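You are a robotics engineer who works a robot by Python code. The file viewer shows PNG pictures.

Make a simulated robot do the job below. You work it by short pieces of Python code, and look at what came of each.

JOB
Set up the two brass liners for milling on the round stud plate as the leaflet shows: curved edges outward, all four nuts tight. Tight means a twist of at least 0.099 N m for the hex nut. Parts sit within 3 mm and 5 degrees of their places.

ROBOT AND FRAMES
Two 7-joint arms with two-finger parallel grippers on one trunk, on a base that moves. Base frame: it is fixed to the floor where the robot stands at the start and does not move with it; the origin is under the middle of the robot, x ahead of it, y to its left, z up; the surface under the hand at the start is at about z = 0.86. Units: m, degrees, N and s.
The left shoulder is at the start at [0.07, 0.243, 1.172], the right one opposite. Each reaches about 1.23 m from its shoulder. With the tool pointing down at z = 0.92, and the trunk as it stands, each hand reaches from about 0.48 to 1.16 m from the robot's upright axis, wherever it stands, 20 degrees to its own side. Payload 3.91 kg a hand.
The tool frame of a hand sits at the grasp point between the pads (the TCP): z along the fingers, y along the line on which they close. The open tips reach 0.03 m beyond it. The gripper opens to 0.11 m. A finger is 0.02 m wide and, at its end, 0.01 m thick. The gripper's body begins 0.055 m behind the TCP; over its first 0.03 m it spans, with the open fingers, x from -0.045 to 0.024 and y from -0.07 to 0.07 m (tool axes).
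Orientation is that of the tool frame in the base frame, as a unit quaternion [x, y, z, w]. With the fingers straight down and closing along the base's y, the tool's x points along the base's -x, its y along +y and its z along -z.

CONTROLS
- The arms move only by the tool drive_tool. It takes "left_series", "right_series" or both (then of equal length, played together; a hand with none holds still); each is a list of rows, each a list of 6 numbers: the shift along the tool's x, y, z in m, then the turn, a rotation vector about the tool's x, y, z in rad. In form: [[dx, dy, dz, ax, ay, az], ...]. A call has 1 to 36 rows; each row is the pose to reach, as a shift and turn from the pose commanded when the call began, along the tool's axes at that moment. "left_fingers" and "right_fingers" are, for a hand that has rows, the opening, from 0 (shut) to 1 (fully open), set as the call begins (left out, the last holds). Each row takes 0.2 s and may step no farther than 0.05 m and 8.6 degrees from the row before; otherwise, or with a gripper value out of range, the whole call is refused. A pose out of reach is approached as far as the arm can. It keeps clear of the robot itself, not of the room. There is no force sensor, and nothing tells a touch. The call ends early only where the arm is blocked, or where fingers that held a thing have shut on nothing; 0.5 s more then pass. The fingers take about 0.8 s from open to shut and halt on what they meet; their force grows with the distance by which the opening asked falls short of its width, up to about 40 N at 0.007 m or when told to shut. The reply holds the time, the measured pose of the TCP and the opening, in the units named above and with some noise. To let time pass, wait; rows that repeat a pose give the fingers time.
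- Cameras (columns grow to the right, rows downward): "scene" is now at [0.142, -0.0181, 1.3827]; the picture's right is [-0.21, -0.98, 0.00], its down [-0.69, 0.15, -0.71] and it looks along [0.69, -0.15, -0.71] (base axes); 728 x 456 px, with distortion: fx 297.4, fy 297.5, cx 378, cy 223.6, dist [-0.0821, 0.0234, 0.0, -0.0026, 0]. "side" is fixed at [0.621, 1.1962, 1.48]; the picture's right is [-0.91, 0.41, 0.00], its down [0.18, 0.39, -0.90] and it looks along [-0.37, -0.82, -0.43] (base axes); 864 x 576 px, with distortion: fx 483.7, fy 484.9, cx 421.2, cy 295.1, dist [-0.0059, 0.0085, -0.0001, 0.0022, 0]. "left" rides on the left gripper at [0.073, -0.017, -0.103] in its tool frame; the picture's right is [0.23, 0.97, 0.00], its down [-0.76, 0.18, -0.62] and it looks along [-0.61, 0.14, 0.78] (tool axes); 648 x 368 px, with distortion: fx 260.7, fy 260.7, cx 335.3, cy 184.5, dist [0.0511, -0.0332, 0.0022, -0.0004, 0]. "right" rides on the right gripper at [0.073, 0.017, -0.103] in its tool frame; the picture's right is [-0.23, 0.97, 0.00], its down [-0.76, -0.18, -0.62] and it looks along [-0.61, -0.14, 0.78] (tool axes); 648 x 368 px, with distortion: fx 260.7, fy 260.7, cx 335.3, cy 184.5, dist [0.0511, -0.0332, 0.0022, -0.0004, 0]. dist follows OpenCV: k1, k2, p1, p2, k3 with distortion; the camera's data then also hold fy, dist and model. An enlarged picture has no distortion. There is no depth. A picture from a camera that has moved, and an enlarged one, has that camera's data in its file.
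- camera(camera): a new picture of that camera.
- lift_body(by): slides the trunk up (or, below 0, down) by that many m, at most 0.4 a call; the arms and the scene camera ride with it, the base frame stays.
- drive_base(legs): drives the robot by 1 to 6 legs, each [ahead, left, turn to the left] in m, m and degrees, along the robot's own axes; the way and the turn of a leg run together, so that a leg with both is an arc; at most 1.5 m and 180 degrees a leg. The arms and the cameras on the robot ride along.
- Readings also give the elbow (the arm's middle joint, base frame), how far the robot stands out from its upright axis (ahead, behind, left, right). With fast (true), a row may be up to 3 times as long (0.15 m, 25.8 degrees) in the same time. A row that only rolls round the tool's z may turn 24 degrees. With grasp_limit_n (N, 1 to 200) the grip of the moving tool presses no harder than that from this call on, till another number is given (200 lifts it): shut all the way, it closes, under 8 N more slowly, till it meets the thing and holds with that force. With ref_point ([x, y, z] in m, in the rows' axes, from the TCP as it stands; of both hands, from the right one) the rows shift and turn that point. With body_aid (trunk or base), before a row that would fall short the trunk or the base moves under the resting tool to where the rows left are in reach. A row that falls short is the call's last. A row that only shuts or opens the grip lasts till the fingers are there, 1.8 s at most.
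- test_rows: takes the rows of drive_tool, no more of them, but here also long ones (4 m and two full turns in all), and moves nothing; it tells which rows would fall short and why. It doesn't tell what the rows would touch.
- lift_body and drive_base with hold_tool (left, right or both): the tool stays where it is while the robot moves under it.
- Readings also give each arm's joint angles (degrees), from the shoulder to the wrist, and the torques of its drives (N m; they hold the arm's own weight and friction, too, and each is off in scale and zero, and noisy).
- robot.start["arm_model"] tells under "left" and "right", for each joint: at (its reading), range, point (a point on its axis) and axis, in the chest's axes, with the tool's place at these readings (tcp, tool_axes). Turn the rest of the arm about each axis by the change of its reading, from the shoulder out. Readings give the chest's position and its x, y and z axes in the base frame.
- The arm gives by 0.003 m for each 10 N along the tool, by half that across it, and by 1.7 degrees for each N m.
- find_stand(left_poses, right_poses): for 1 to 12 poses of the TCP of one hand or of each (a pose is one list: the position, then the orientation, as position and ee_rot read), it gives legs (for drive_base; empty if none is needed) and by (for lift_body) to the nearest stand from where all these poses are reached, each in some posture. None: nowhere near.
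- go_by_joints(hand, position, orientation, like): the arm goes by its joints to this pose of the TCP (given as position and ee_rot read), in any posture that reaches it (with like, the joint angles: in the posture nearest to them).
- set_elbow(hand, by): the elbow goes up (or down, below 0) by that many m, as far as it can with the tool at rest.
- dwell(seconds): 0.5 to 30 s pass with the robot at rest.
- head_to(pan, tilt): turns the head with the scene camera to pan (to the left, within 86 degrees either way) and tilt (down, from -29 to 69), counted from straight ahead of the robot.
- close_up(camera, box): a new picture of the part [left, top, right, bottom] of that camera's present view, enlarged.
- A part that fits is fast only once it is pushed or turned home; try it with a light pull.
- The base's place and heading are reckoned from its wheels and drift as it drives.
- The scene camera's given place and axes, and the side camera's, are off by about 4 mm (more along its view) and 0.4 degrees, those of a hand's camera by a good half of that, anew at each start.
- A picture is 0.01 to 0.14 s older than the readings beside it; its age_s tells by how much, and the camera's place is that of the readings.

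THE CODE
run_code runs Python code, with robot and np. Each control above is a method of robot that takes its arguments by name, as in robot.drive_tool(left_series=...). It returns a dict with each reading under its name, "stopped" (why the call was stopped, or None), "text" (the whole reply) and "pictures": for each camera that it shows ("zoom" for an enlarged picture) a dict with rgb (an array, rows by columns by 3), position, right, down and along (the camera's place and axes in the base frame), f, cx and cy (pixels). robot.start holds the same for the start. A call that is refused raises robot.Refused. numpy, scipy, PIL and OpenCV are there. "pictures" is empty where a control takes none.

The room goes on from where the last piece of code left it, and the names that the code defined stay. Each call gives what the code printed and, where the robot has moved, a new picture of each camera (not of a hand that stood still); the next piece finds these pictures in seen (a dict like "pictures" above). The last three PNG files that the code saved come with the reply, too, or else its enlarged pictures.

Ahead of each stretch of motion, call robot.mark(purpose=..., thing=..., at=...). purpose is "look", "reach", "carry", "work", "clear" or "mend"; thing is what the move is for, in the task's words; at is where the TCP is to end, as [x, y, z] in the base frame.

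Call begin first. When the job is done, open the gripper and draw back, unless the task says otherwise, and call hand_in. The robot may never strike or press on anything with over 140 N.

Request:
begin()

```text
The code runs in /workdir/runs/start0.
time: 0.0
left_position: [0.5939, 0.2413, 1.145]
left_ee_rot: [-0.001, 1.0, 0.0, 0.0]
left_width: 0.1101
left_joint angles: [99.1, 58.6, -79.4, 126.0, 104.5, -101.8, 69.2]
left_joint torques: [37.8, -1.15, 13.99, -3.19, 0.08, 0.05, 0.18]
left_elbow: [0.3789, 0.6853, 1.2269]
right_position: [0.6485, -0.3744, 1.1386]
right_ee_rot: [-0.001, 1.0, -0.001, -0.001]
right_width: 0.1101
right_joint angles: [73.7, 62.9, -50.6, 117.3, -85.5, 115.2, -127.3]
right_joint torques: [35.68, 11.79, 22.07, 1.29, -0.12, 0.04, 0.02]
right_elbow: [0.3377, -0.7125, 1.1189]
trunk travel left (down, up): [-0.617, 0.323]
robot x, y, heading: [0.0005, 0.0013, 0.1]
stands out: [0.715, 0.27, 0.768, 0.808]
chest position: [0.0103, -0.0002, 1.1717]
chest axes: [[1.0, 0.0, -0.0081], [0.0, 1.0, 0.0006], [0.0081, -0.0006, 1.0]]
head pan, tilt: [-12.1, 44.5]
at 0 s; pictures: scene, right, left, side
```

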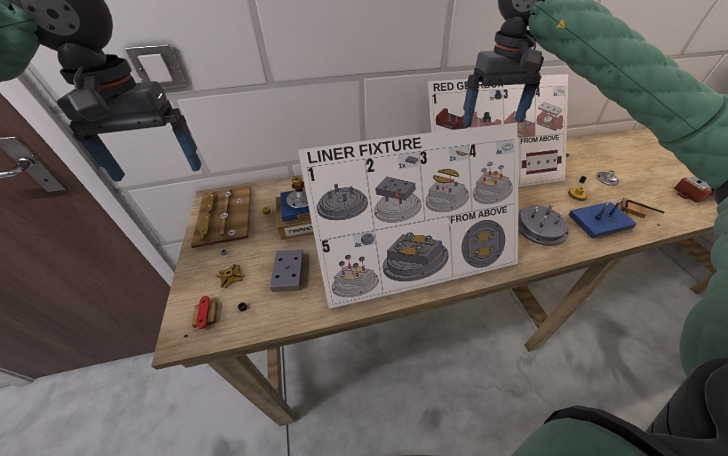

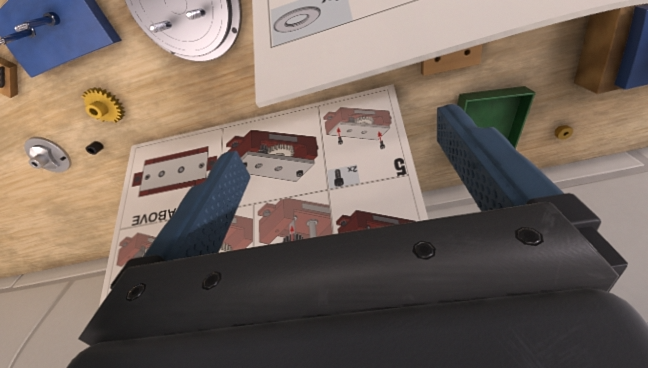

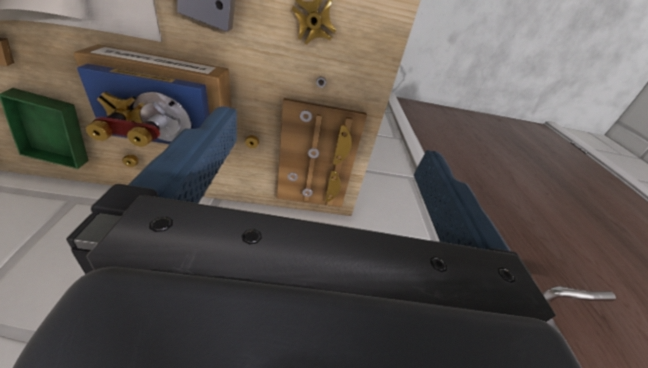

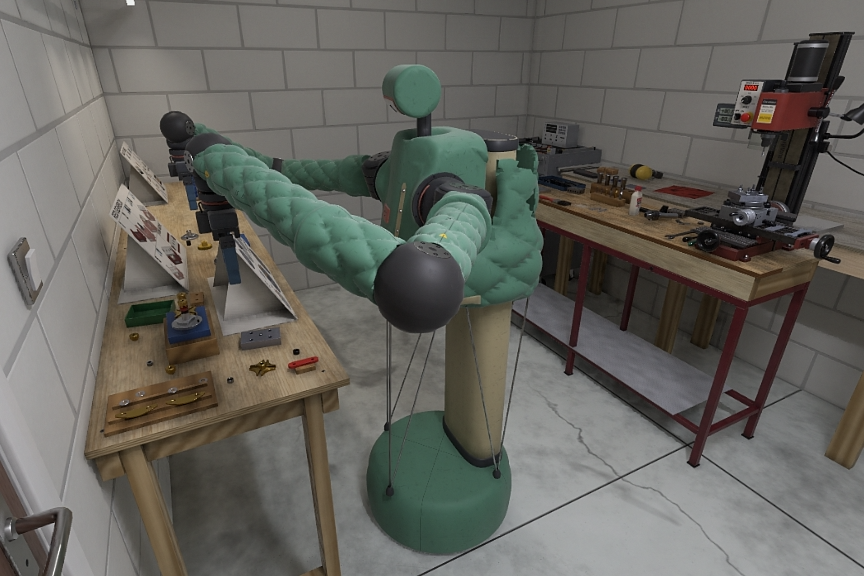

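```python
from PIL import Image
import cv2, json
def sv(p,name):
    Image.fromarray(p['rgb']).save(name)
print(robot.start.keys())
for k,v in robot.start['pictures'].items():
    print(k,{a:b for a,b in v.items() if a!='rgb'})
r=robot.close_up(camera='scene',box=[295,125,415,225]); sv(r['pictures']['zoom'],'a.png'); print(r['text']); print(r['pictures']['zoom']['rgb'].shape)
r=robot.close_up(camera='scene',box=[405,120,525,220]); sv(r['pictures']['zoom'],'b.png')
r=robot.close_up(camera='scene',box=[315,205,525,310]); sv(r['pictures']['zoom'],'c.png')
```

```text
dict_keys(['stopped', 'text', 'time', 'left_position', 'left_ee_rot', 'left_width', 'left_joint angles', 'left_joint torques', 'left_elbow', 'right_position', 'right_ee_rot', 'right_width', 'right_joint angles', 'right_joint torques', 'right_elbow', 'trunk travel left (down, up)', 'robot x, y, heading', 'stands out', 'chest position', 'chest axes', 'head pan, tilt', 'pictures', 'arm_model'])
scene {'position': array([ 0.142 , -0.0181,  1.3827]), 'right': array([-0.2096, -0.9778,  0.0011]), 'down': array([-0.6912,  0.1474, -0.7075]), 'along': array([ 0.6916, -0.1491, -0.7067]), 'f': 297.4, 'cx': 378.0, 'cy': 223.6, 'fy': 297.5, 'dist': array([-0.0821,  0.0234,  0.    , -0.0026,  0.    ]), 'model': 'radial', 'age_s': 0.05}
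right {'position': array([ 0.576 , -0.3582,  1.2428]), 'right': array([2.274e-01, 9.738e-01, 9.000e-04]), 'down': array([ 0.7619, -0.1785,  0.6227]), 'along': array([ 0.6065, -0.1409, -0.7825]), 'f': 260.7, 'cx': 335.3, 'cy': 184.5, 'fy': 260.7, 'dist': array([ 0.0511, -0.0332,  0.0022, -0.0004,  0.    ]), 'model': 'radial', 'age_s': 0.056}
left {'position': array([0.521 , 0.225 , 1.2479]), 'right': array([-2.262e-01,  9.740e-01,  2.000e-04]), 'down': array([0.7623, 0.1769, 0.6225]), 'along': array([ 0.6063,  0.1409, -0.7827]), 'f': 260.7, 'cx': 335.3, 'cy': 184.5, 'fy': 260.7, 'dist': array([ 0.0511, -0.0332,  0.0022, -0.0004,  0.    ]), 'model': 'radial', 'age_s': 0.03}
side {'position': array([0.621 , 1.1962, 1.48  ]), 'right': array([-0.9106,  0.4133,  0.    ]), 'down': array([ 0.177 ,  0.3899, -0.9037]), 'along': array([-0.3735, -0.8229, -0.4282]), 'f': 483.7, 'cx': 421.2, 'cy': 295.1, 'fy': 484.9, 'dist': array([-0.0059,  0.0085, -0.0001,  0.0022,  0.    ]), 'model': 'radial', 'age_s': 0.074}
4.47 times; it has an f, cx and cy of its own
(453, 728, 3)
at 0 s; pictures: a.png, b.png, c.png
```

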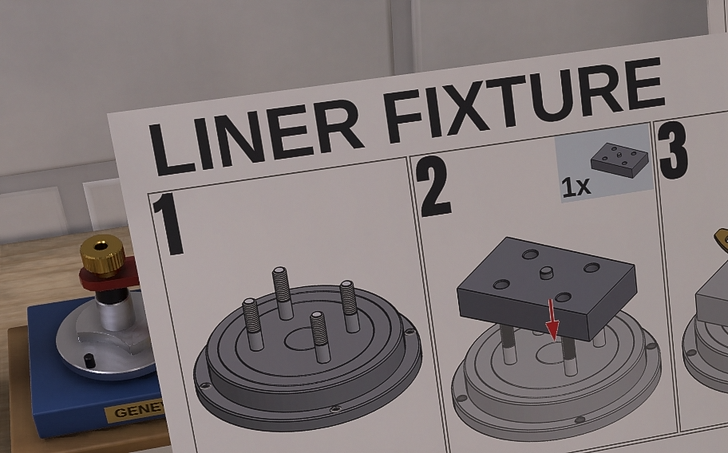

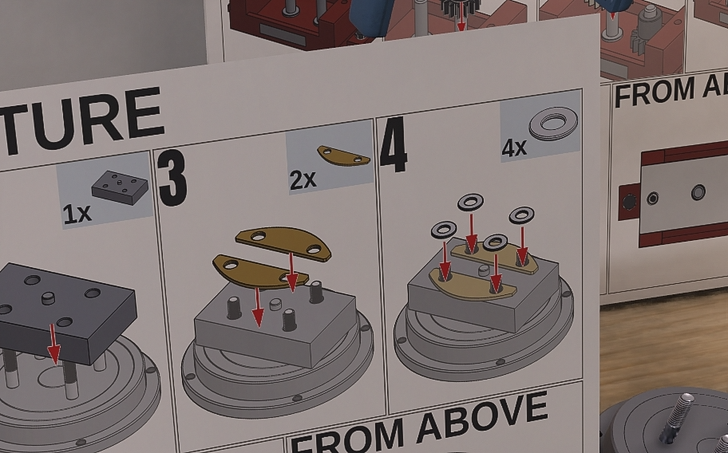

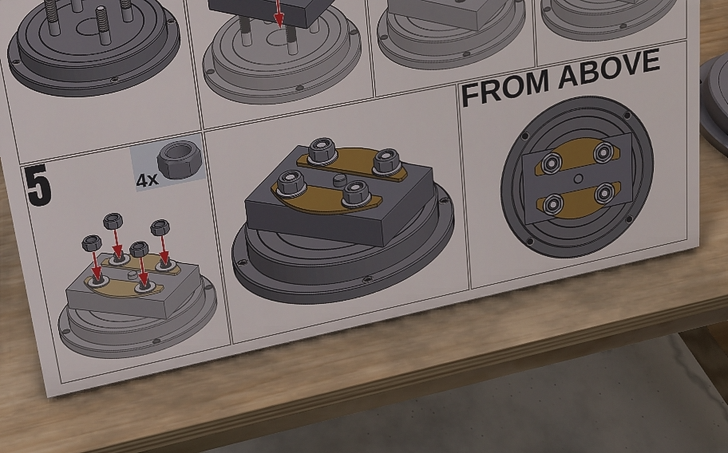

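```python
Z={}
def cu(cam,box,name):
    r=robot.close_up(camera=cam,box=box); p=r['pictures']['zoom']; Z[name]=p; sv(p,name+'.png'); return p
cu('scene',[180,175,300,255],'s1')
cu('scene',[175,235,315,345],'s2')
cu('scene',[505,180,605,260],'s3')
```

```text
at 0 s; pictures: s1.png, s2.png, s3.png
```

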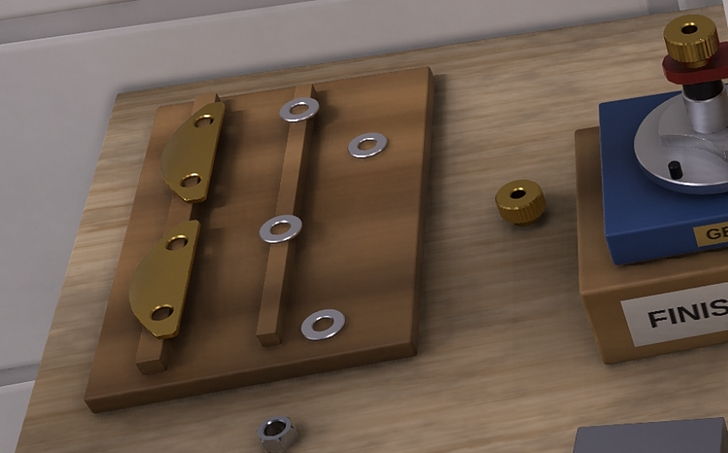

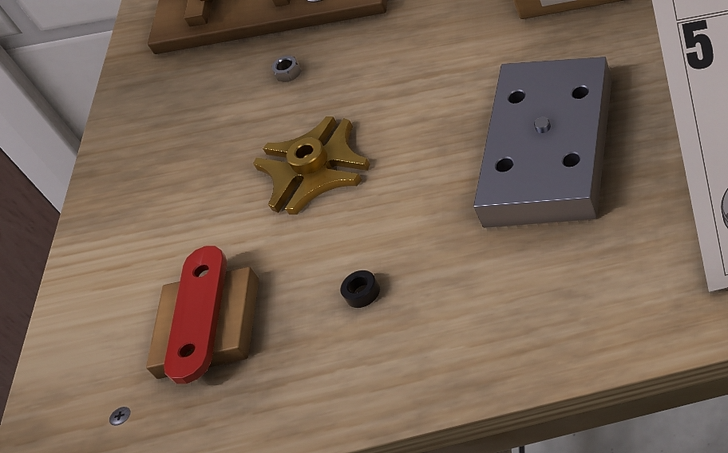

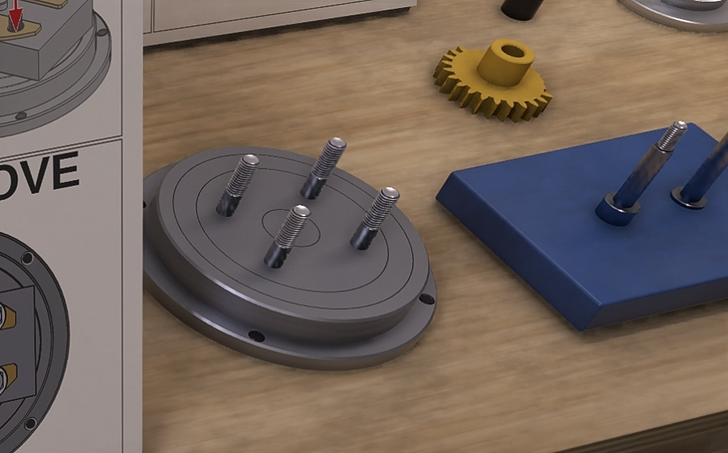

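```python
cu('scene',[560,140,728,250],'s4')
cu('side',[90,340,250,450],'d1')
cu('side',[110,270,330,400],'d2')
```

```text
at 0 s; pictures: s4.png, d1.png, d2.png
```

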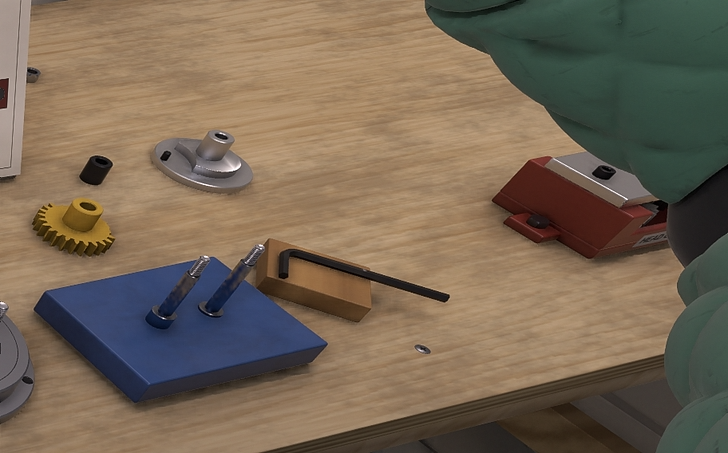

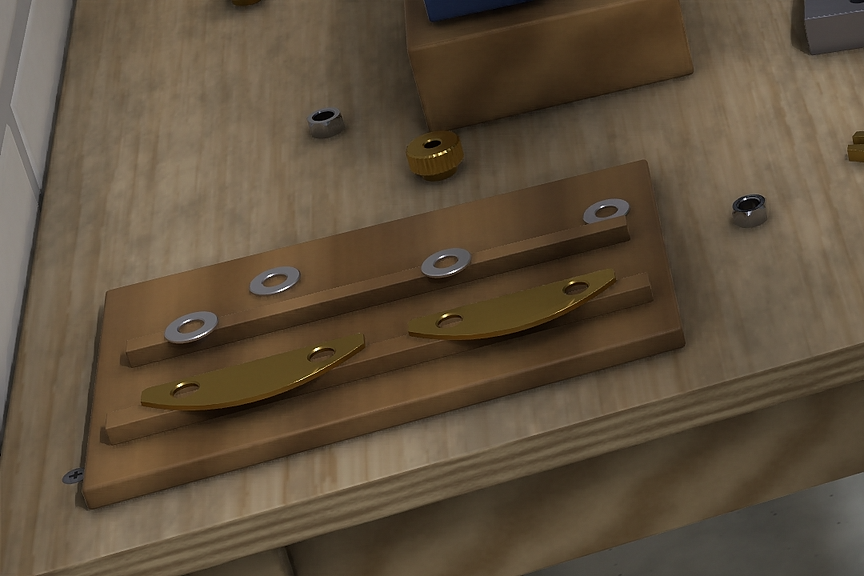

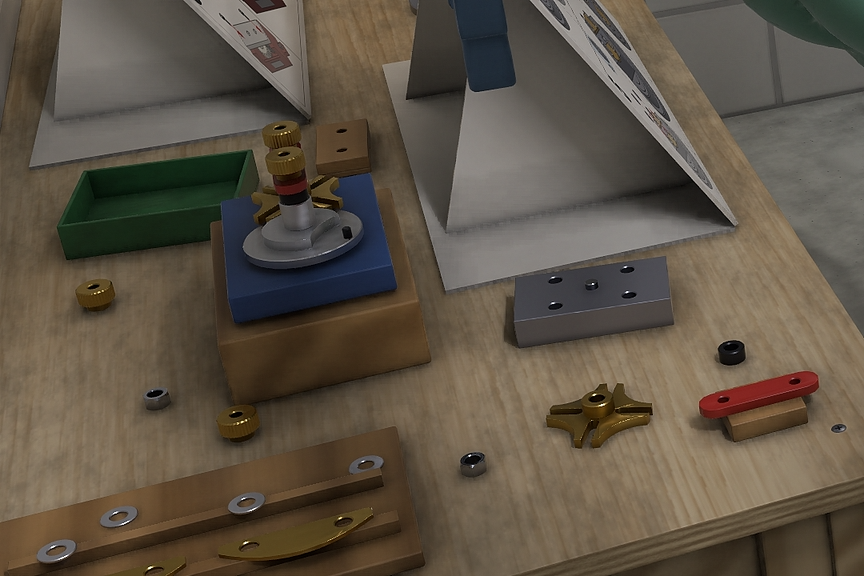

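```python
cu('side',[130,180,270,290],'d3')
cu('right',[0,0,260,200],'r1')
cu('right',[380,0,648,190],'r2')
```

```text
at 0 s; pictures: d3.png, r1.png, r2.png
```

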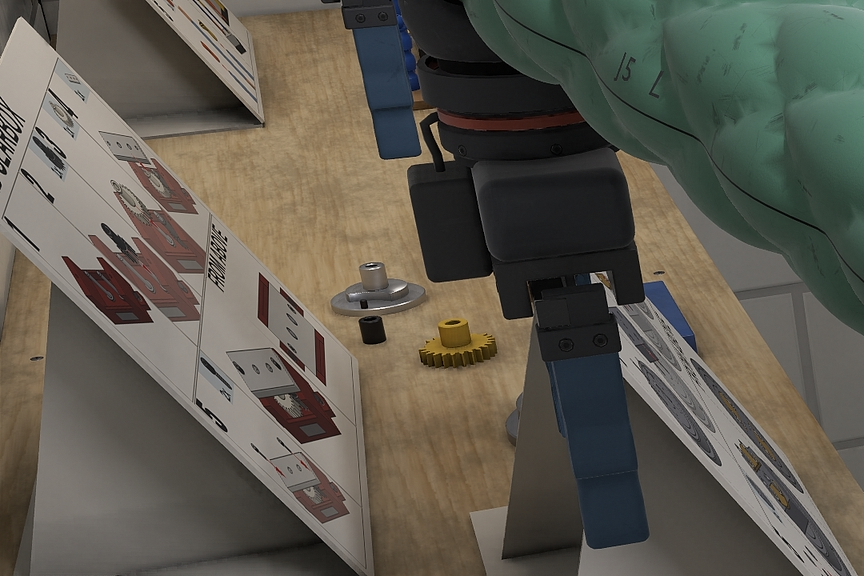

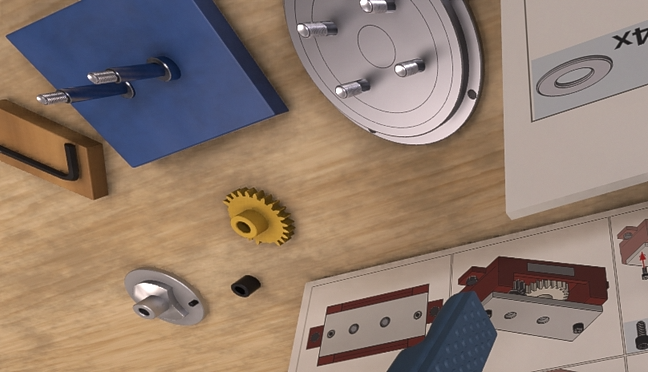

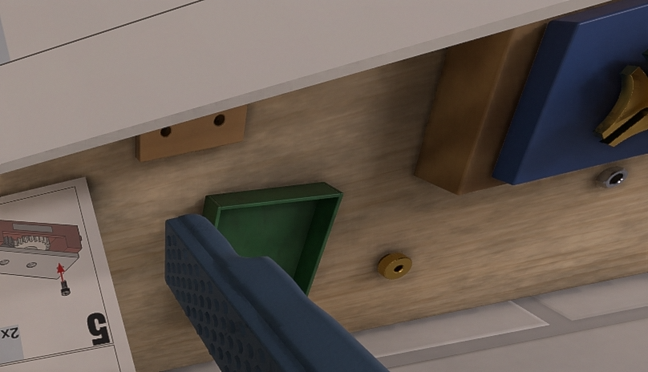

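```python
cu('left',[230,60,400,220],'l1')
cu('left',[0,0,250,200],'l2')
cu('scene',[540,120,640,190],'s5')
```

```text
at 0 s; pictures: l1.png, l2.png, s5.png
```

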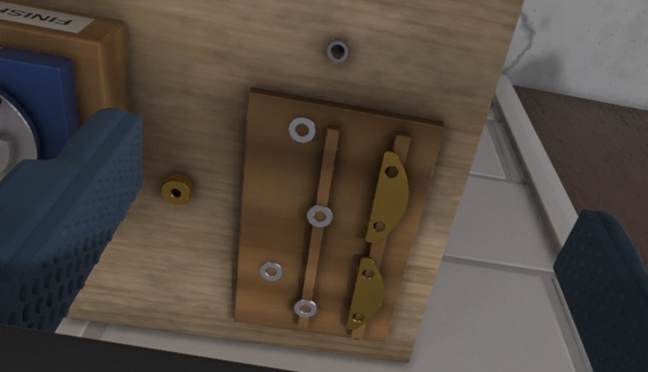

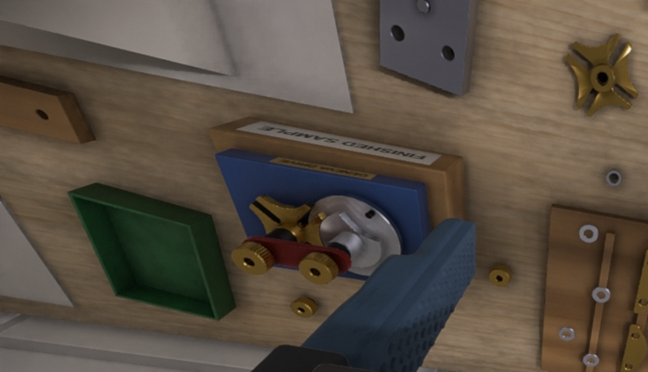

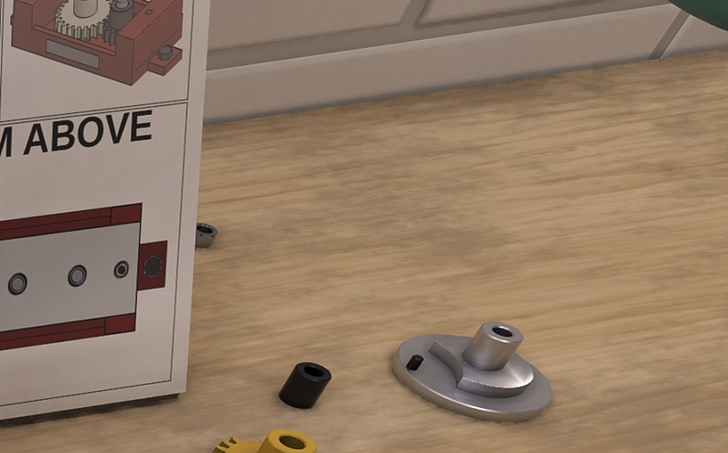

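```python
from scipy.spatial.transform import Rotation as Rot
def Kof(p): return np.array([[p['f'],0,p['cx']],[0,p.get('fy',p['f']),p['cy']],[0,0,1.]])
def Dof(p):
    d=p.get('dist',None)
    return np.zeros(5) if d is None else np.array(d,float)
def Rof(p): return np.stack([p['right'],p['down'],p['along']],1)
def ray(p,uv):
    n=cv2.undistortPointsIter(np.array([[uv]],float),Kof(p),Dof(p),None,None,(3,100,1e-9))[0,0]
    d=Rof(p)@np.array([n[0],n[1],1.]); return np.array(p['position']),d/np.linalg.norm(d)
def onz(p,uv,z):
    o,d=ray(p,uv); return o+d*(z-o[2])/d[2]
def tri(*obs):
    A=np.zeros((3,3));b=np.zeros(3);rs=[]
    for p,uv in obs:
        o,d=ray(p,uv);M=np.eye(3)-np.outer(d,d);A+=M;b+=M@o;rs.append((o,M))
    x=np.linalg.solve(A,b)
    return x,[round(float(np.linalg.norm(M@(x-o)))*1000,2) for o,M in rs]
def proj(p,X):
    X=np.atleast_2d(np.array(X,float)); c=(X-p['position'])@np.linalg.inv(Rof(p)).T
    uv,_=cv2.projectPoints(c,np.zeros(3),np.zeros(3),Kof(p),Dof(p)); return uv[:,0]
np.set_printoptions(precision=4,suppress=True,linewidth=150)
print({a:b for a,b in Z['s1'].items() if a!='rgb'})
print('washers')
print(tri((Z['s1'],(323,324)),(Z['d1'],(606,211)),(Z['l1'],(302,129))))
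print(tri((Z['s1'],(280.5,228)),(Z['d1'],(446,262)),(Z['l1'],(320,216))))
print(tri((Z['s1'],(367.5,145)),(Z['d1'],(275,280)),(Z['l1'],(271,271))))
print(tri((Z['s1'],(299,109)),(Z['d1'],(191,326)),(Z['l1'],(305,308))))
print('liner holes')
print(tri((Z['s1'],(162,313)),(Z['d1'],(575,288)),(Z['l1'],(392,172))))
print(tri((Z['s1'],(177,242)),(Z['d1'],(450,320)),(Z['l1'],(380,226))))
print(tri((Z['s1'],(191,181)),(Z['d1'],(321,354)),(Z['l1'],(368,273))))
print(tri((Z['s1'],(204,121)),(Z['d1'],(186,389)),(Z['l1'],(358,317))))
print('nutA',tri((Z['s1'],(276,428)),(Z['d1'],(749,203)),(Z['l1'],(338,51))))
print('nutB',tri((Z['r2'],(616,178)),(Z['d1'],(324,116))))
print('studs')
print(tri((Z['s3'],(250,160)),(Z['r1'],(401,70))))
print(tri((Z['s3'],(338,143)),(Z['r1'],(342,92))))
print(tri((Z['s3'],(390,193)),(Z['r1'],(303,30))))
print(tri((Z['s3'],(302,211)),(Z['r1'],(366,4))))
print('block holes')
for a,b in [((516,96),(556,306)),((580,92),(555,280)),((571,159),(627,269)),((504,164),(629,294)),((542,122),(591,283))]:
    print(tri((Z['s2'],a),(Z['d2'],b)))
print('nutC',onz(Z['s5'],(204,229),0.868))
print(json.dumps(robot.start['arm_model'],default=lambda a:a.tolist()))
```

```text
{'position': array([ 0.142 , -0.0181,  1.3827]), 'right': array([-0.2096, -0.9778,  0.0011]), 'down': array([-0.6912,  0.1474, -0.7075]), 'along': array([ 0.6916, -0.1491, -0.7067]), 'f': 1634.3, 'cx': 1139.8, 'cy': 275.4, 'age_s': 0.05}
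washers
(array([0.6919, 0.2215, 0.8704]), [4.31, 2.02, 2.8])
(array([0.7498, 0.2445, 0.8782]), [4.19, 1.76, 3.0])
(array([0.8125, 0.2168, 0.87  ]), [4.13, 1.94, 2.97])
(array([0.837 , 0.2484, 0.878 ]), [4.32, 1.92, 3.37])
liner holes
(array([0.7041, 0.2852, 0.8791]), [4.61, 1.91, 3.09])
(array([0.7477, 0.2874, 0.8795]), [3.96, 1.76, 2.79])
(array([0.791 , 0.289 , 0.8789]), [4.53, 2.06, 3.3])
(array([0.8352, 0.2911, 0.8792]), [4.33, 1.55, 3.44])
nutA (array([0.6385, 0.2344, 0.8668]), [4.24, 1.85, 2.61])
nutB (array([0.8034, 0.088 , 0.8677]), [0.12, 0.12])
studs
(array([ 0.5762, -0.5124,  0.9102]), [3.08, 3.08])
(array([ 0.5782, -0.5573,  0.9106]), [3.01, 3.01])
(array([ 0.5437, -0.5583,  0.9116]), [3.42, 3.42])
(array([ 0.5413, -0.5135,  0.9115]), [2.98, 2.98])
block holes
(array([0.5763, 0.1039, 0.8787]), [2.57, 2.57])
(array([0.5726, 0.0697, 0.8784]), [2.94, 2.94])
(array([0.5284, 0.0749, 0.8788]), [3.13, 3.13])
(array([0.5322, 0.1088, 0.8792]), [3.15, 3.15])
(array([0.5528, 0.0892, 0.8819]), [2.61, 2.61])
nutC [ 0.8363 -0.8204  0.868 ]
{"left": {"at": [99.12, 58.65, -79.42, 125.97, 104.49, -101.75, 69.25], "range": [[-66.0, 170.0], [-23.0, 147.0], [-147.0, 147.0], [2.0, 144.0], [-164.0, 164.0], [-115.0, 115.0], [-172.0, 172.0]], "point": [[0.0605, 0.1565, 0.0011], [0.0605, 0.2432, 0.0011], [0.1437, 0.3817, 0.0151], [0.3675, 0.686, 0.0596], [0.4552, 0.5543, 0.1027], [0.5719, 0.2436, 0.1737], [0.5728, 0.2435, 0.1187]], "axis": [[0.0, -1.0, 0.0006], [-0.1666, 0.0006, 0.986], [-0.5131, -0.854, -0.0862], [0.3184, -0.0961, -0.9431], [-0.3437, 0.9154, -0.2093], [-0.935, -0.3544, -0.0143], [-0.0154, 0.0004, 0.9999]], "slides": [false, false, false, false, false, false, false], "tcp": [0.5748, 0.2435, -0.0163], "tool_axes": [[-0.9999, 0.0, -0.0154], [0.0, 1.0, -0.0004], [0.0154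, -0.0004, -0.9999]]}, "right": {"at": [73.73, 62.89, -50.62, 117.25, -85.47, 115.15, -127.25], "range": [[-66.0, 170.0], [-23.0, 147.0], [-147.0, 147.0], [2.0, 144.0], [-164.0, 164.0], [-115.0, 115.0], [-172.0, 172.0]], "point": [[0.0605, -0.1552, 0.0013], [0.0605, -0.2418, 0.0014], [0.1316, -0.3863, -0.0187], [0.3286, -0.7102, -0.0497], [0.4437, -0.6184, 0.0225], [0.6275, -0.3737, 0.1693], [0.6283, -0.3737, 0.1143]], "axis": [[0.0, -1.0, 0.0006], [-0.2723, -0.0005, -0.9622], [0.4384, -0.8902, -0.1236], [-0.333, -0.2886, 0.8977], [0.5414, 0.7209, 0.4326], [-0.7959, 0.6053, -0.0127], [0.0152, -0.001, -0.9999]], "slides": [false, false, false, false, false, false, false], "tcp": [0.6304, -0.3739, -0.0206], "tool_axes": [[-0.9999, -0.0001, -0.0152], [-0.0001, 1.0, -0.001], [0.0152, -0.001, -0.9999]]}}
at 0 s; pictures: none, as the robot has not moved
```

```python
cu('side',[100,260,244,356],'d4')
cu('side',[190,270,334,366],'d5')
cu('scene',[607,130,728,250],'s6')
```

```text
at 0 s; pictures: d4.png, d5.png, s6.png
```

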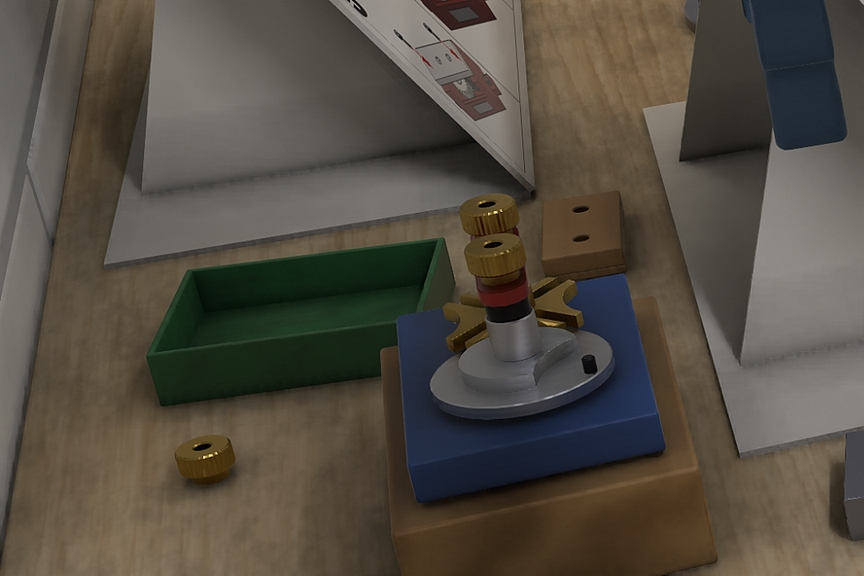

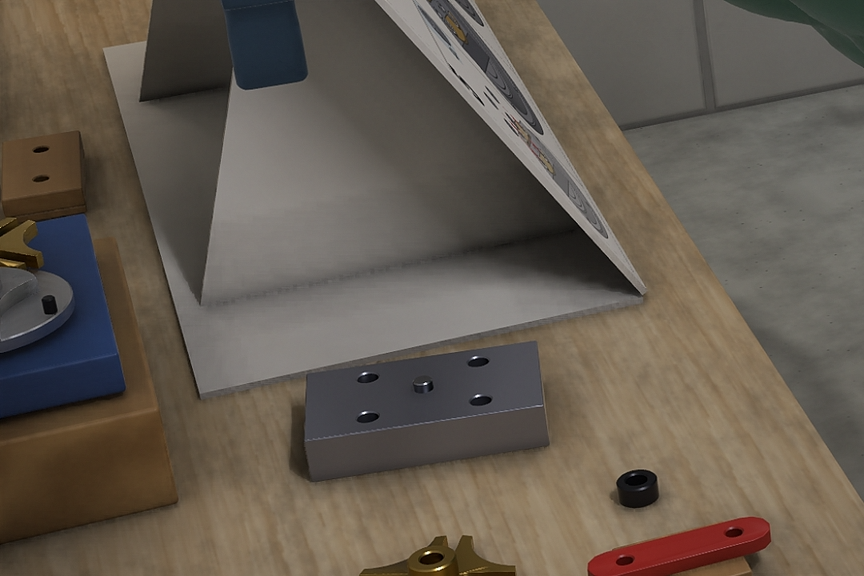

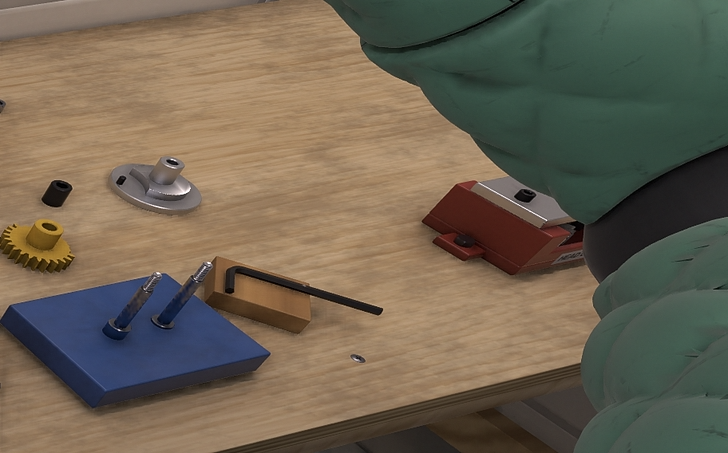

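```python
S=robot.start['pictures']
print('liner leaflet TR',tri((Z['b'],(0,0))) if False else '')
cu('scene',[480,100,600,175],'s7')
cu('scene',[460,220,580,295],'s8')
cu('scene',[55,20,215,190],'s9')
```

```text
liner leaflet TR
at 0 s; pictures: s7.png, s8.png, s9.png
```

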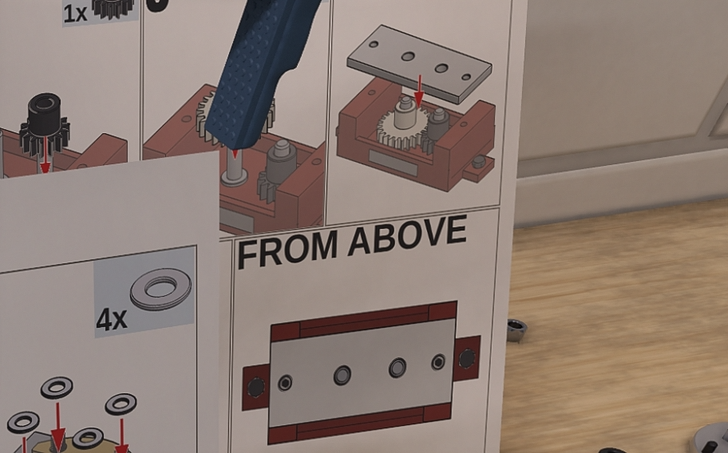

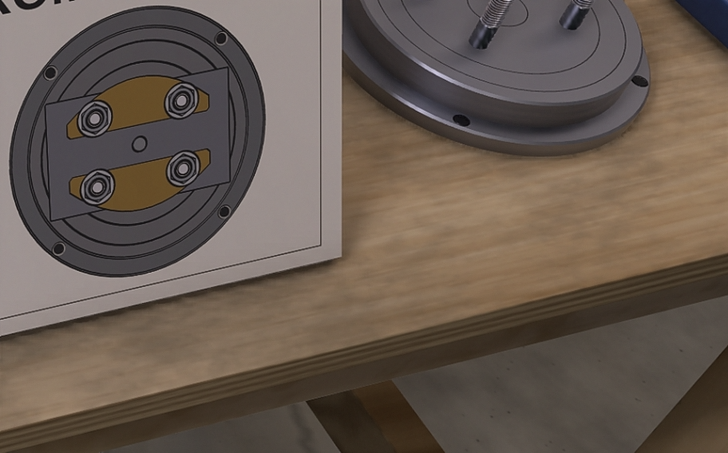

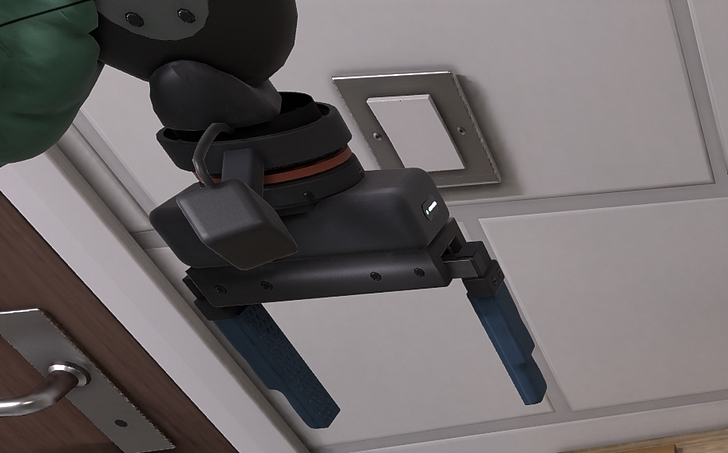

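```python
print('liner leaflet TR',tri((Z['s7'],(218,152)),(Z['r1'],(508,214))))
print('BR',onz(Z['s8'],(342,257),0.862))
print('BL',onz(S['scene'],(330,307),0.862), onz(Z['d5'],(645,292),0.862))
print('base back L',onz(Z['d5'],(200,396),0.861),'back R',onz(Z['d5'],(103,48),0.861))
print('red BL',onz(Z['d4'],(534,192),0.862),onz(S['right'],(394,85),0.862),'BR',onz(Z['s5'],(186,392),0.862),onz(Z['r1'],(305,281),0.862))
print('red TL',tri((S['scene'],(428,82)),(S['side'],(109,211))),'TR',tri((S['scene'],(568,74)),(S['side'],(123,184))))
print('red base back',onz(Z['d4'],(105,264),0.861))
print('table corners',onz(S['scene'],(153,364),0.86),onz(S['scene'],(195,192),0.86),onz(S['side'],(350,380),0.86),onz(S['side'],(85,452),0.86),onz(Z['s8'],(600,285),0.86))
print('geneva box',onz(Z['d2'],(238,402),0.86),onz(Z['d2'],(430,362),0.86),tri((Z['d2'],(222,343)),(Z['s1'],(575,131))),tri((Z['d2'],(418,302)),(Z['s1'],(580,291))))
print('geneva knob',tri((Z['d2'],(285,155)),(Z['s1'],(690,28))))
print('knob1',tri((Z['d2'],(236,413)),(Z['s1'],(518,193))),'knob2',tri((Z['d2'],(93,287)),(Z['r2'],(399,268))))
print('star',tri((Z['d2'],(596,398)),(Z['s2'],(304,151))))
print('board',[onz(Z['s1'],u,0.868) for u in [(85,402),(416,344),(432,67),(159,107)]])
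print('blue studs',tri((Z['s4'],(204,259)),(Z['r1'],(91,78))),tri((Z['s4'],(260,247)),(Z['r1'],(40,100))))
print('switch',tri((S['scene'],(157,66)),(S['side'],(30,268))))
print('cam housing L',tri((Z['s9'],(176,200)),(Z['d3'],(0,0))) if False else '')
print(proj(Z['s9'],[S['left']['position']]),proj(Z['d3'],[S['left']['position'],robot.start['left_position']]))
```

```text
liner leaflet TR (array([ 0.6157, -0.4035,  1.1203]), [2.46, 2.46])
BR [ 0.4635 -0.4069  0.862 ]
BL [0.4466 0.0114 0.862 ] [0.4492 0.0059 0.862 ]
base back L [0.64   0.0199 0.861 ] back R [ 0.6598 -0.3992  0.861 ]
red BL [ 0.7151 -0.3036  0.862 ] [ 0.7137 -0.3041  0.862 ] BR [ 0.7146 -0.7211  0.862 ] [ 0.7134 -0.7321  0.862 ]
red TL (array([ 0.8607, -0.3007,  1.1252]), [5.0, 5.0]) TR (array([ 0.8674, -0.7209,  1.1195]), [1.13, 1.13])
red base back [ 0.9055 -0.3018  0.861 ]
table corners [0.396  0.3276 0.86  ] [0.8879 0.3566 0.86  ] [0.4009 0.3342 0.86  ] [0.8963 0.3499 0.86  ] [ 0.4321 -0.4976  0.86  ]
geneva box [0.7611 0.104  0.86  ] [0.6551 0.1041 0.86  ] (array([0.759 , 0.1124, 0.9033]), [2.13, 2.13]) (array([0.6534, 0.1075, 0.9027]), [1.78, 1.78])
geneva knob (array([0.7103, 0.0464, 0.9851]), [1.4, 1.4])
knob1 (array([0.7566, 0.1449, 0.8741]), [2.68, 2.68]) knob2 (array([ 0.8444, -0.0555,  0.8739]), [0.02, 0.02])
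star (array([0.567 , 0.2135, 0.874 ]), [3.39, 3.39])
board [array([0.6642, 0.3151, 0.868 ]), array([0.6696, 0.1846, 0.868 ]), array([0.8682, 0.1951, 0.868 ]), array([0.8629, 0.3247, 0.868 ])]
blue studs (array([ 0.5371, -0.6835,  0.9348]), [4.45, 4.45]) (array([ 0.5391, -0.7249,  0.9357]), [4.26, 4.26])
switch (array([0.8911, 0.3031, 1.1943]), [0.09, 0.09])
cam housing L 
[[268.4229 238.9881]] [[754.8359  98.1691]
 [597.245  402.3366]]
at 0 s; pictures: none, as the robot has not moved
```

```python
cu('scene',[250,240,330,300],'blk')
cu('left',[170,95,278,157],'lf1')
cu('left',[390,135,498,197],'lf2')
r=robot.test_rows(left_series=[[0,-0.3,0.0,0,0,0]]); print(r)
r=robot.camera(camera='left'); print(r.keys(), r['text'])
```

```text
{'stopped': None, 'text': 'every row is in reach', 'every row is in reach': '', 'pictures': {}}
dict_keys(['stopped', 'text', 'taken', 'pictures']) taken
at 0 s; pictures: scene, side, blk.png, lf1.png, lf2.png
```

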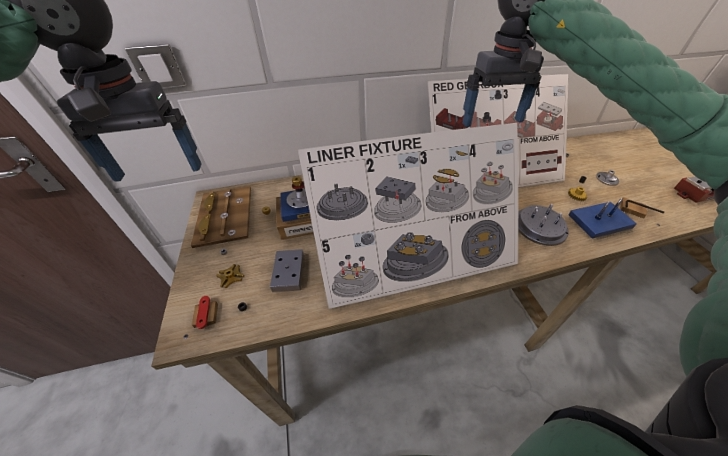

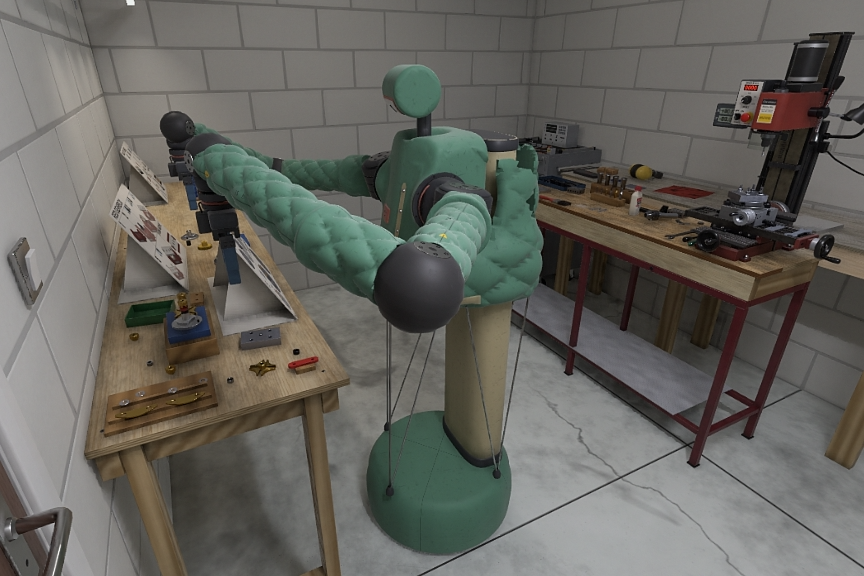

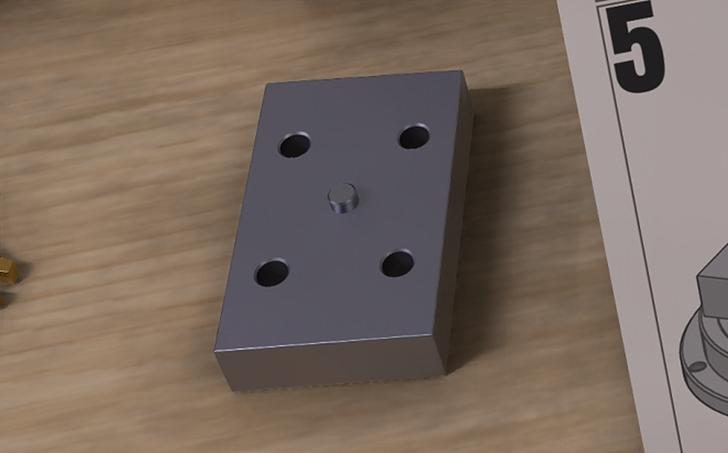

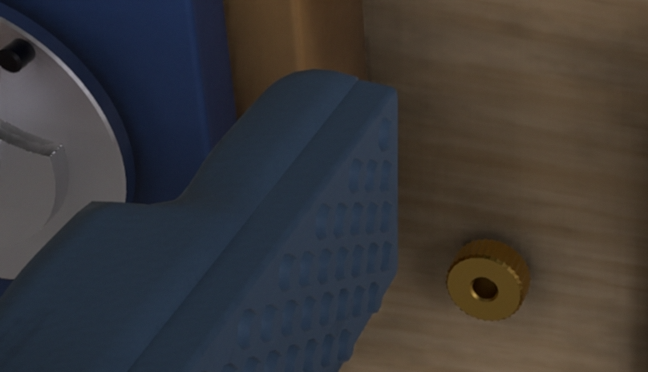

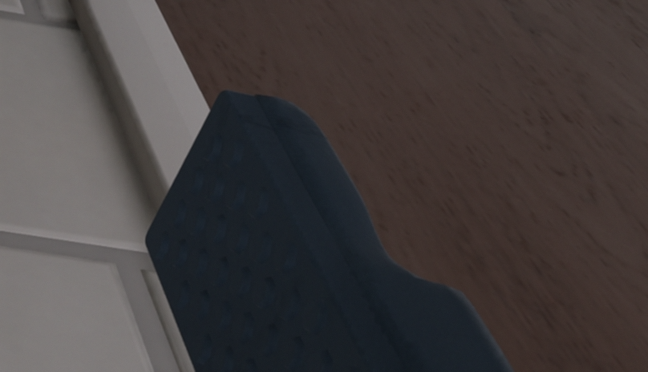

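```python
c=[onz(Z['blk'],u,0.879) for u in [(215,351),(433,335),(462,70),(267,84)]]
print(c,[np.linalg.norm(c[i]-c[(i+1)%4]) for i in range(4)],np.mean(c,0))
h=[onz(Z['blk'],u,0.879) for u in [(271.5,271.5),(397,262.5),(414,136),(294.5,144.5)]]
print(h,[np.linalg.norm(h[i]-h[(i+1)%4]) for i in range(4)])
d=(c[3]-c[0])+(c[2]-c[1]);print(np.degrees(np.arctan2(d[1],d[0])))
print('hole d',np.linalg.norm(onz(Z['blk'],(254,274),0.879)-onz(Z['blk'],(289,269),0.879)))
def pose(r,h): return np.array(r[h+'_position']),Rot.from_quat(r[h+'_ee_rot']).as_matrix()
def draw(p,polys,name=None,img=None,col=(0,255,0),sc=1):
    im=(p['rgb'] if img is None else img).copy()
    if sc!=1 and img is None: im=cv2.resize(im,None,fx=sc,fy=sc,interpolation=cv2.INTER_CUBIC)
    for P in polys:
        uv=(proj(p,P)+0.5)*sc-0.5
        if len(uv)==1: cv2.drawMarker(im,tuple(int(round(v)) for v in uv[0]),col,cv2.MARKER_CROSS,8,1)
        else: cv2.polylines(im,[np.round(uv*16).astype(np.int32)],False,col,1,cv2.LINE_AA,4)
    if name: Image.fromarray(im).save(name+'.png')
    return im
def circ(c,r,n=48,R=np.eye(3)):
    a=np.linspace(0,2*np.pi,n+1);return np.array(c)+(np.stack([np.cos(a),np.sin(a),0*a],1)*r)@R.T
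pL,RL=pose(robot.start,'left');pR,RR=pose(robot.start,'right')
def fing(w):
    o=[]
    for s in(-1,1):
        o.append(np.array([[.01,s*w/2,0],[.01,s*w/2,.03],[-.01,s*w/2,.03],[-.01,s*w/2,0]]))
        o.append(np.array([[.01,s*w/2,.03],[.01,s*(w/2+.01),.03],[.01,s*(w/2+.01),0]]))
    return o
a=draw(Z['lf1'],[pL+q@RL.T for q in fing(.11)]);b=draw(Z['lf2'],[pL+q@RL.T for q in fing(.11)])
Image.fromarray(np.vstack([a,b])).save('o1.png')
cu('scene',[440,0,600,140],'rg')
def rect(x0,x1,y,z): return np.array([[x0,-y,z],[x1,-y,z],[x1,y,z],[x0,y,z],[x0,-y,z]])
G=[rect(-.045,.024,.07,-.055),circ([0,0,-.115],.10),np.array([[0,0,.03],[0,0,-.19]])]
a=draw(Z['s9'],[pL+q@RL.T for q in G]+[[S['left']['position']]]);b=draw(Z['rg'],[pR+q@RR.T for q in G]+[[S['right']['position']]])
Image.fromarray(np.vstack([a,b])).save('o2.png')
draw(Z['d3'],[pL+q@RL.T for q in G+fing(.11)]+[[S['left']['position']]],'o3')
```

```text
[array([0.5056, 0.1235, 0.879 ]), array([0.4986, 0.0666, 0.879 ]), array([0.5909, 0.0559, 0.879 ]), array([0.5974, 0.1126, 0.879 ])] [np.float64(0.05734576349724588), np.float64(0.09289759452341236), np.float64(0.05700101258395625), np.float64(0.0924525266008773)] [0.5481 0.0897 0.879 ]
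[array([0.5286, 0.1095, 0.879 ]), array([0.5245, 0.0758, 0.879 ]), array([0.5685, 0.0704, 0.879 ]), array([0.5725, 0.1042, 0.879 ])] [np.float64(0.033990302641311844), np.float64(0.044337403792110416), np.float64(0.034035976047357815), np.float64(0.044205833896382815)]
-6.71097465207682
hole d 0.009358200584212899
at 0 s; pictures: rg.png, o2.png, o3.png
```

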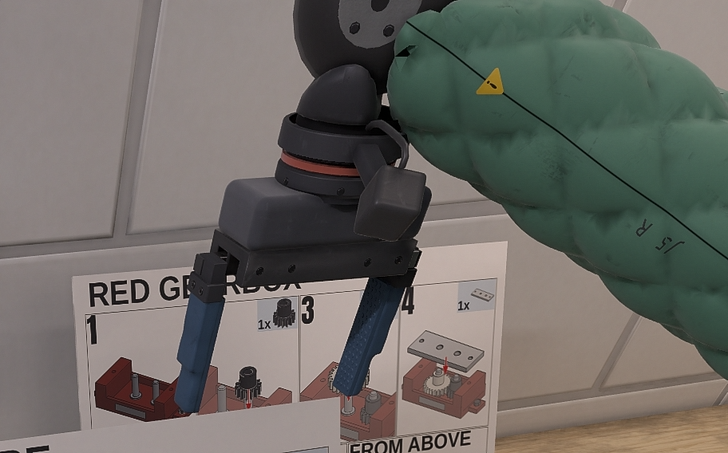

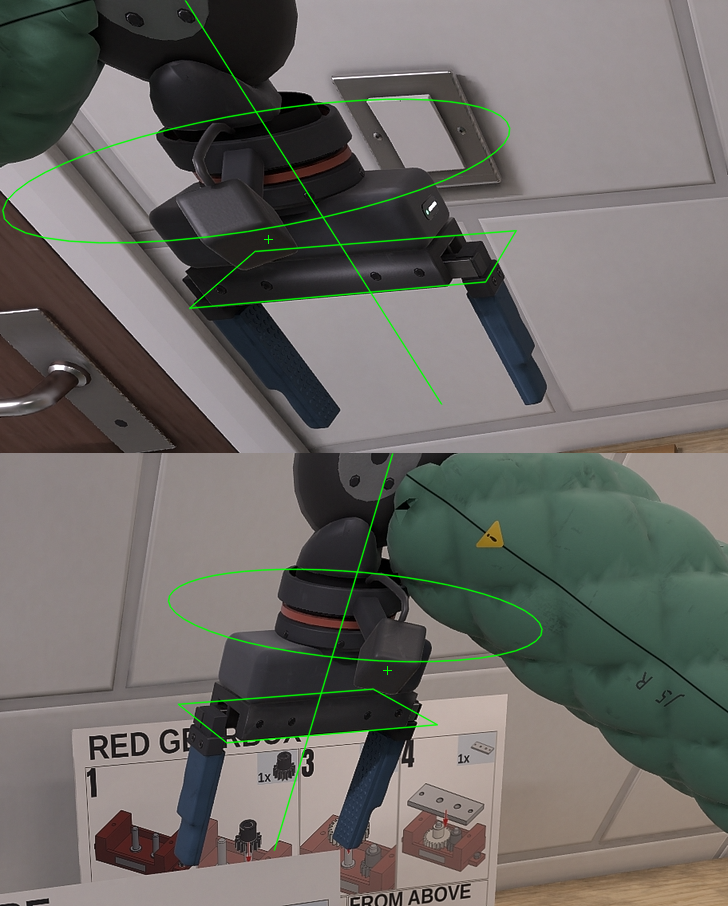

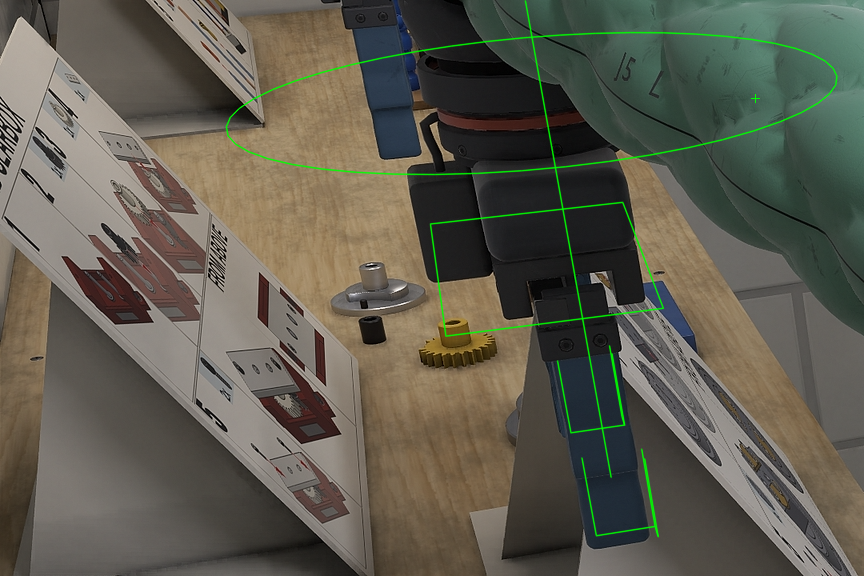

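View /workdir/runs/start0/o1.png

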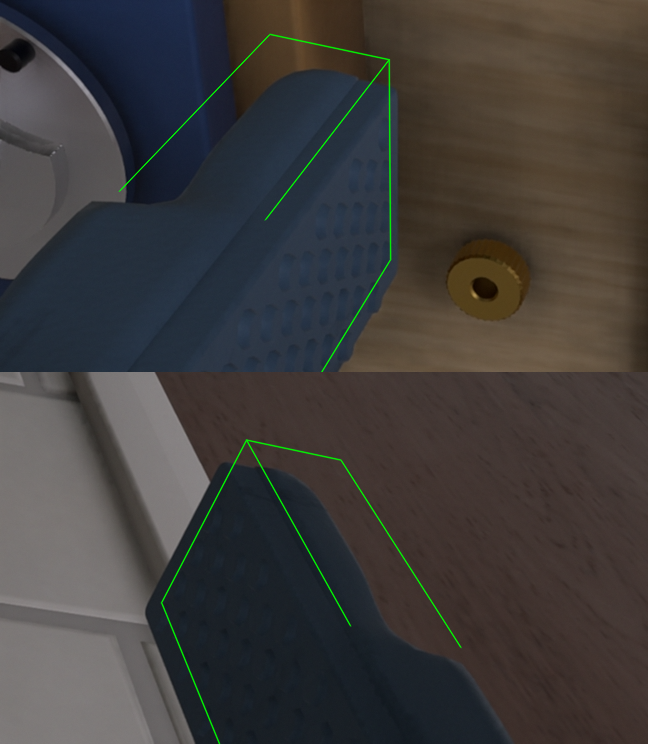

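```python
from scipy.optimize import least_squares
AM=robot.start['arm_model']
def fk(h,q,chest,CR=np.eye(3)):
    m=AM[h];R=np.eye(3);t=np.zeros(3);pts=[]
    for i in range(7):
        p=np.array(m['point'][i]);a=np.array(m['axis'][i]);a=a/np.linalg.norm(a)
        pts.append(R@p+t)
        Ri=Rot.from_rotvec(a*np.radians(q[i]-m['at'][i])).as_matrix()
        t=R@(p-Ri@p)+t;R=R@Ri
    return CR@(R@np.array(m['tcp'])+t)+chest,CR@R@np.array(m['tool_axes']).T,np.array(pts)@CR.T+chest
def Rdown(az):
    a=np.radians(az);x=np.array([np.cos(a),np.sin(a),0]);z=np.array([0,0,-1.]);return np.stack([x,np.cross(z,x),z],1)
def azof(R): return np.degrees(np.arctan2(R[1,0],R[0,0]))%360
def ik(h,P,R,chest,ez,q0=None):
    q0=np.array(AM[h]['at'] if q0 is None else q0,float)
    def f(q):
        p,Rr,pts=fk(h,q,chest)
        return np.r_[(p-P)*10,Rot.from_matrix(Rr@R.T).as_rotvec()*3,(pts[3][2]-ez)*1]
    s=least_squares(f,q0);return s.x,fk(h,s.x,chest)[2],s.cost
r=robot.start
print(fk('left',r['left_joint angles'],np.array(r['chest position']),np.array(r['chest axes']).T))
chest=np.array([0.01,-0.38,1.45])
for n,P,az in [('block',[.55,.09,.9],83),('plate',[.56,-.535,.93],180),('plate',[.56,-.535,.93],90),('lin2',[.813,.29,.905],180),('w1',[.69,.22,.9],90),('w4',[.837,.248,.9],180),('nB',[.80,.088,.9],180),('over',[.6,-.2,1.22],135)]:
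    for ez in (1.35,1.5):
        q,pts,c=ik('left',np.array(P),Rdown(az),chest,ez);print(n,az,q.round(0),pts[3].round(2),round(c,5))
for n,P,az in [('plate',[.56,-.535,.93],180),('nC',[.83,-.82,.9],180)]:
    for ez in (1.25,1.35,1.5):
        q,pts,c=ik('right',np.array(P),Rdown(az),chest,ez);print(n,az,q.round(0),pts[3].round(2),round(c,5))
```

```text
(array([0.5847, 0.2429, 1.1508]), array([[-1.    ,  0.0023,  0.0068],
       [ 0.0023,  1.    ,  0.0011],
       [-0.0068,  0.0011, -1.    ]]), array([[0.0708, 0.1563, 1.1724],
       [0.0708, 0.243 , 1.1725],
       [0.1542, 0.3814, 1.1859],
       [0.3787, 0.6855, 1.2287],
       [0.4665, 0.5536, 1.271 ],
       [0.5834, 0.2427, 1.3408],
       [0.5838, 0.2427, 1.2858]]))
block 83 [ 58.  74. -97. 112.  65. -60. -51.] [0.23 0.37 1.35] 0.0
block 83 [ 105.   58. -159.  112.   73.  -36.  -39.] [0.37 0.31 1.5 ] 0.0
plate 180 [  81.    8. -118.  102.   74.  -64.  100.] [ 0.6  -0.09  1.35] 0.0
plate 180 [  98.   -5. -138.  102.   88.  -41.  104.] [ 0.6  -0.21  1.5 ] 0.0
plate 90 [  81.    8. -118.  102.   74.  -64.   10.] [ 0.6  -0.09  1.35] 0.0
plate 90 [  98.   -5. -138.  102.   88.  -41.   14.] [ 0.6  -0.21  1.5 ] 0.0
lin2 180 [  74.   57. -107.   63.   97.  -59.    6.] [0.38 0.29 1.35] 0.0
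lin2 180 [  98.   30. -184.   63.  180.  -35.  -30.] [0.54 0.13 1.48] 0.00013
w1 90 [ 65.  68. -98.  88.  81. -59. -67.] [0.28 0.35 1.35] 0.0
w1 90 [ 104.   52. -159.   88.  109.  -33.  -70.] [0.41 0.28 1.5 ] 0.0
w4 180 [  75.   53. -110.   62.   98.  -58.    8.] [0.41 0.27 1.35] 0.0
w4 180 [  97.   26. -183.   62.  180.  -35.  -27.] [0.55 0.11 1.48] 0.00024
nB 180 [  75.   52. -109.   80.   86.  -59.   30.] [0.41 0.27 1.35] 0.0
nB 180 [ 100.   35. -159.   80.  124.  -32.   21.] [0.52 0.16 1.5 ] 0.0
over 135 [ 72.  51. -75. 127.  82. -97.  28.] [0.42 0.26 1.35] 0.0
over 135 [  99.   51. -106.  127.   90.  -80.   30.] [0.43 0.26 1.5 ] 0.0
plate 180 [  59.   47.  -94.  118. -121.   77. -104.] [ 0.41 -0.99  1.25] 0.0
plate 180 [  78.   44. -117.  118. -116.   64.  -97.] [ 0.47 -0.97  1.35] 0.0
plate 180 [  99.   28. -145.  118. -111.   42.  -85.] [ 0.55 -0.86  1.5 ] 0.0
nC 180 [  56.   49.  -77.   76. -108.   73. -152.] [ 0.39 -1.01  1.25] 0.0
nC 180 [  76.   48. -110.   76.  -92.   59. -150.] [ 0.44 -1.    1.35] 0.0
nC 180 [ 100.   29. -162.   76.  -47.   32. -164.] [ 0.55 -0.87  1.5 ] 0.0
at 0 s; pictures: none, as the robot has not moved
```

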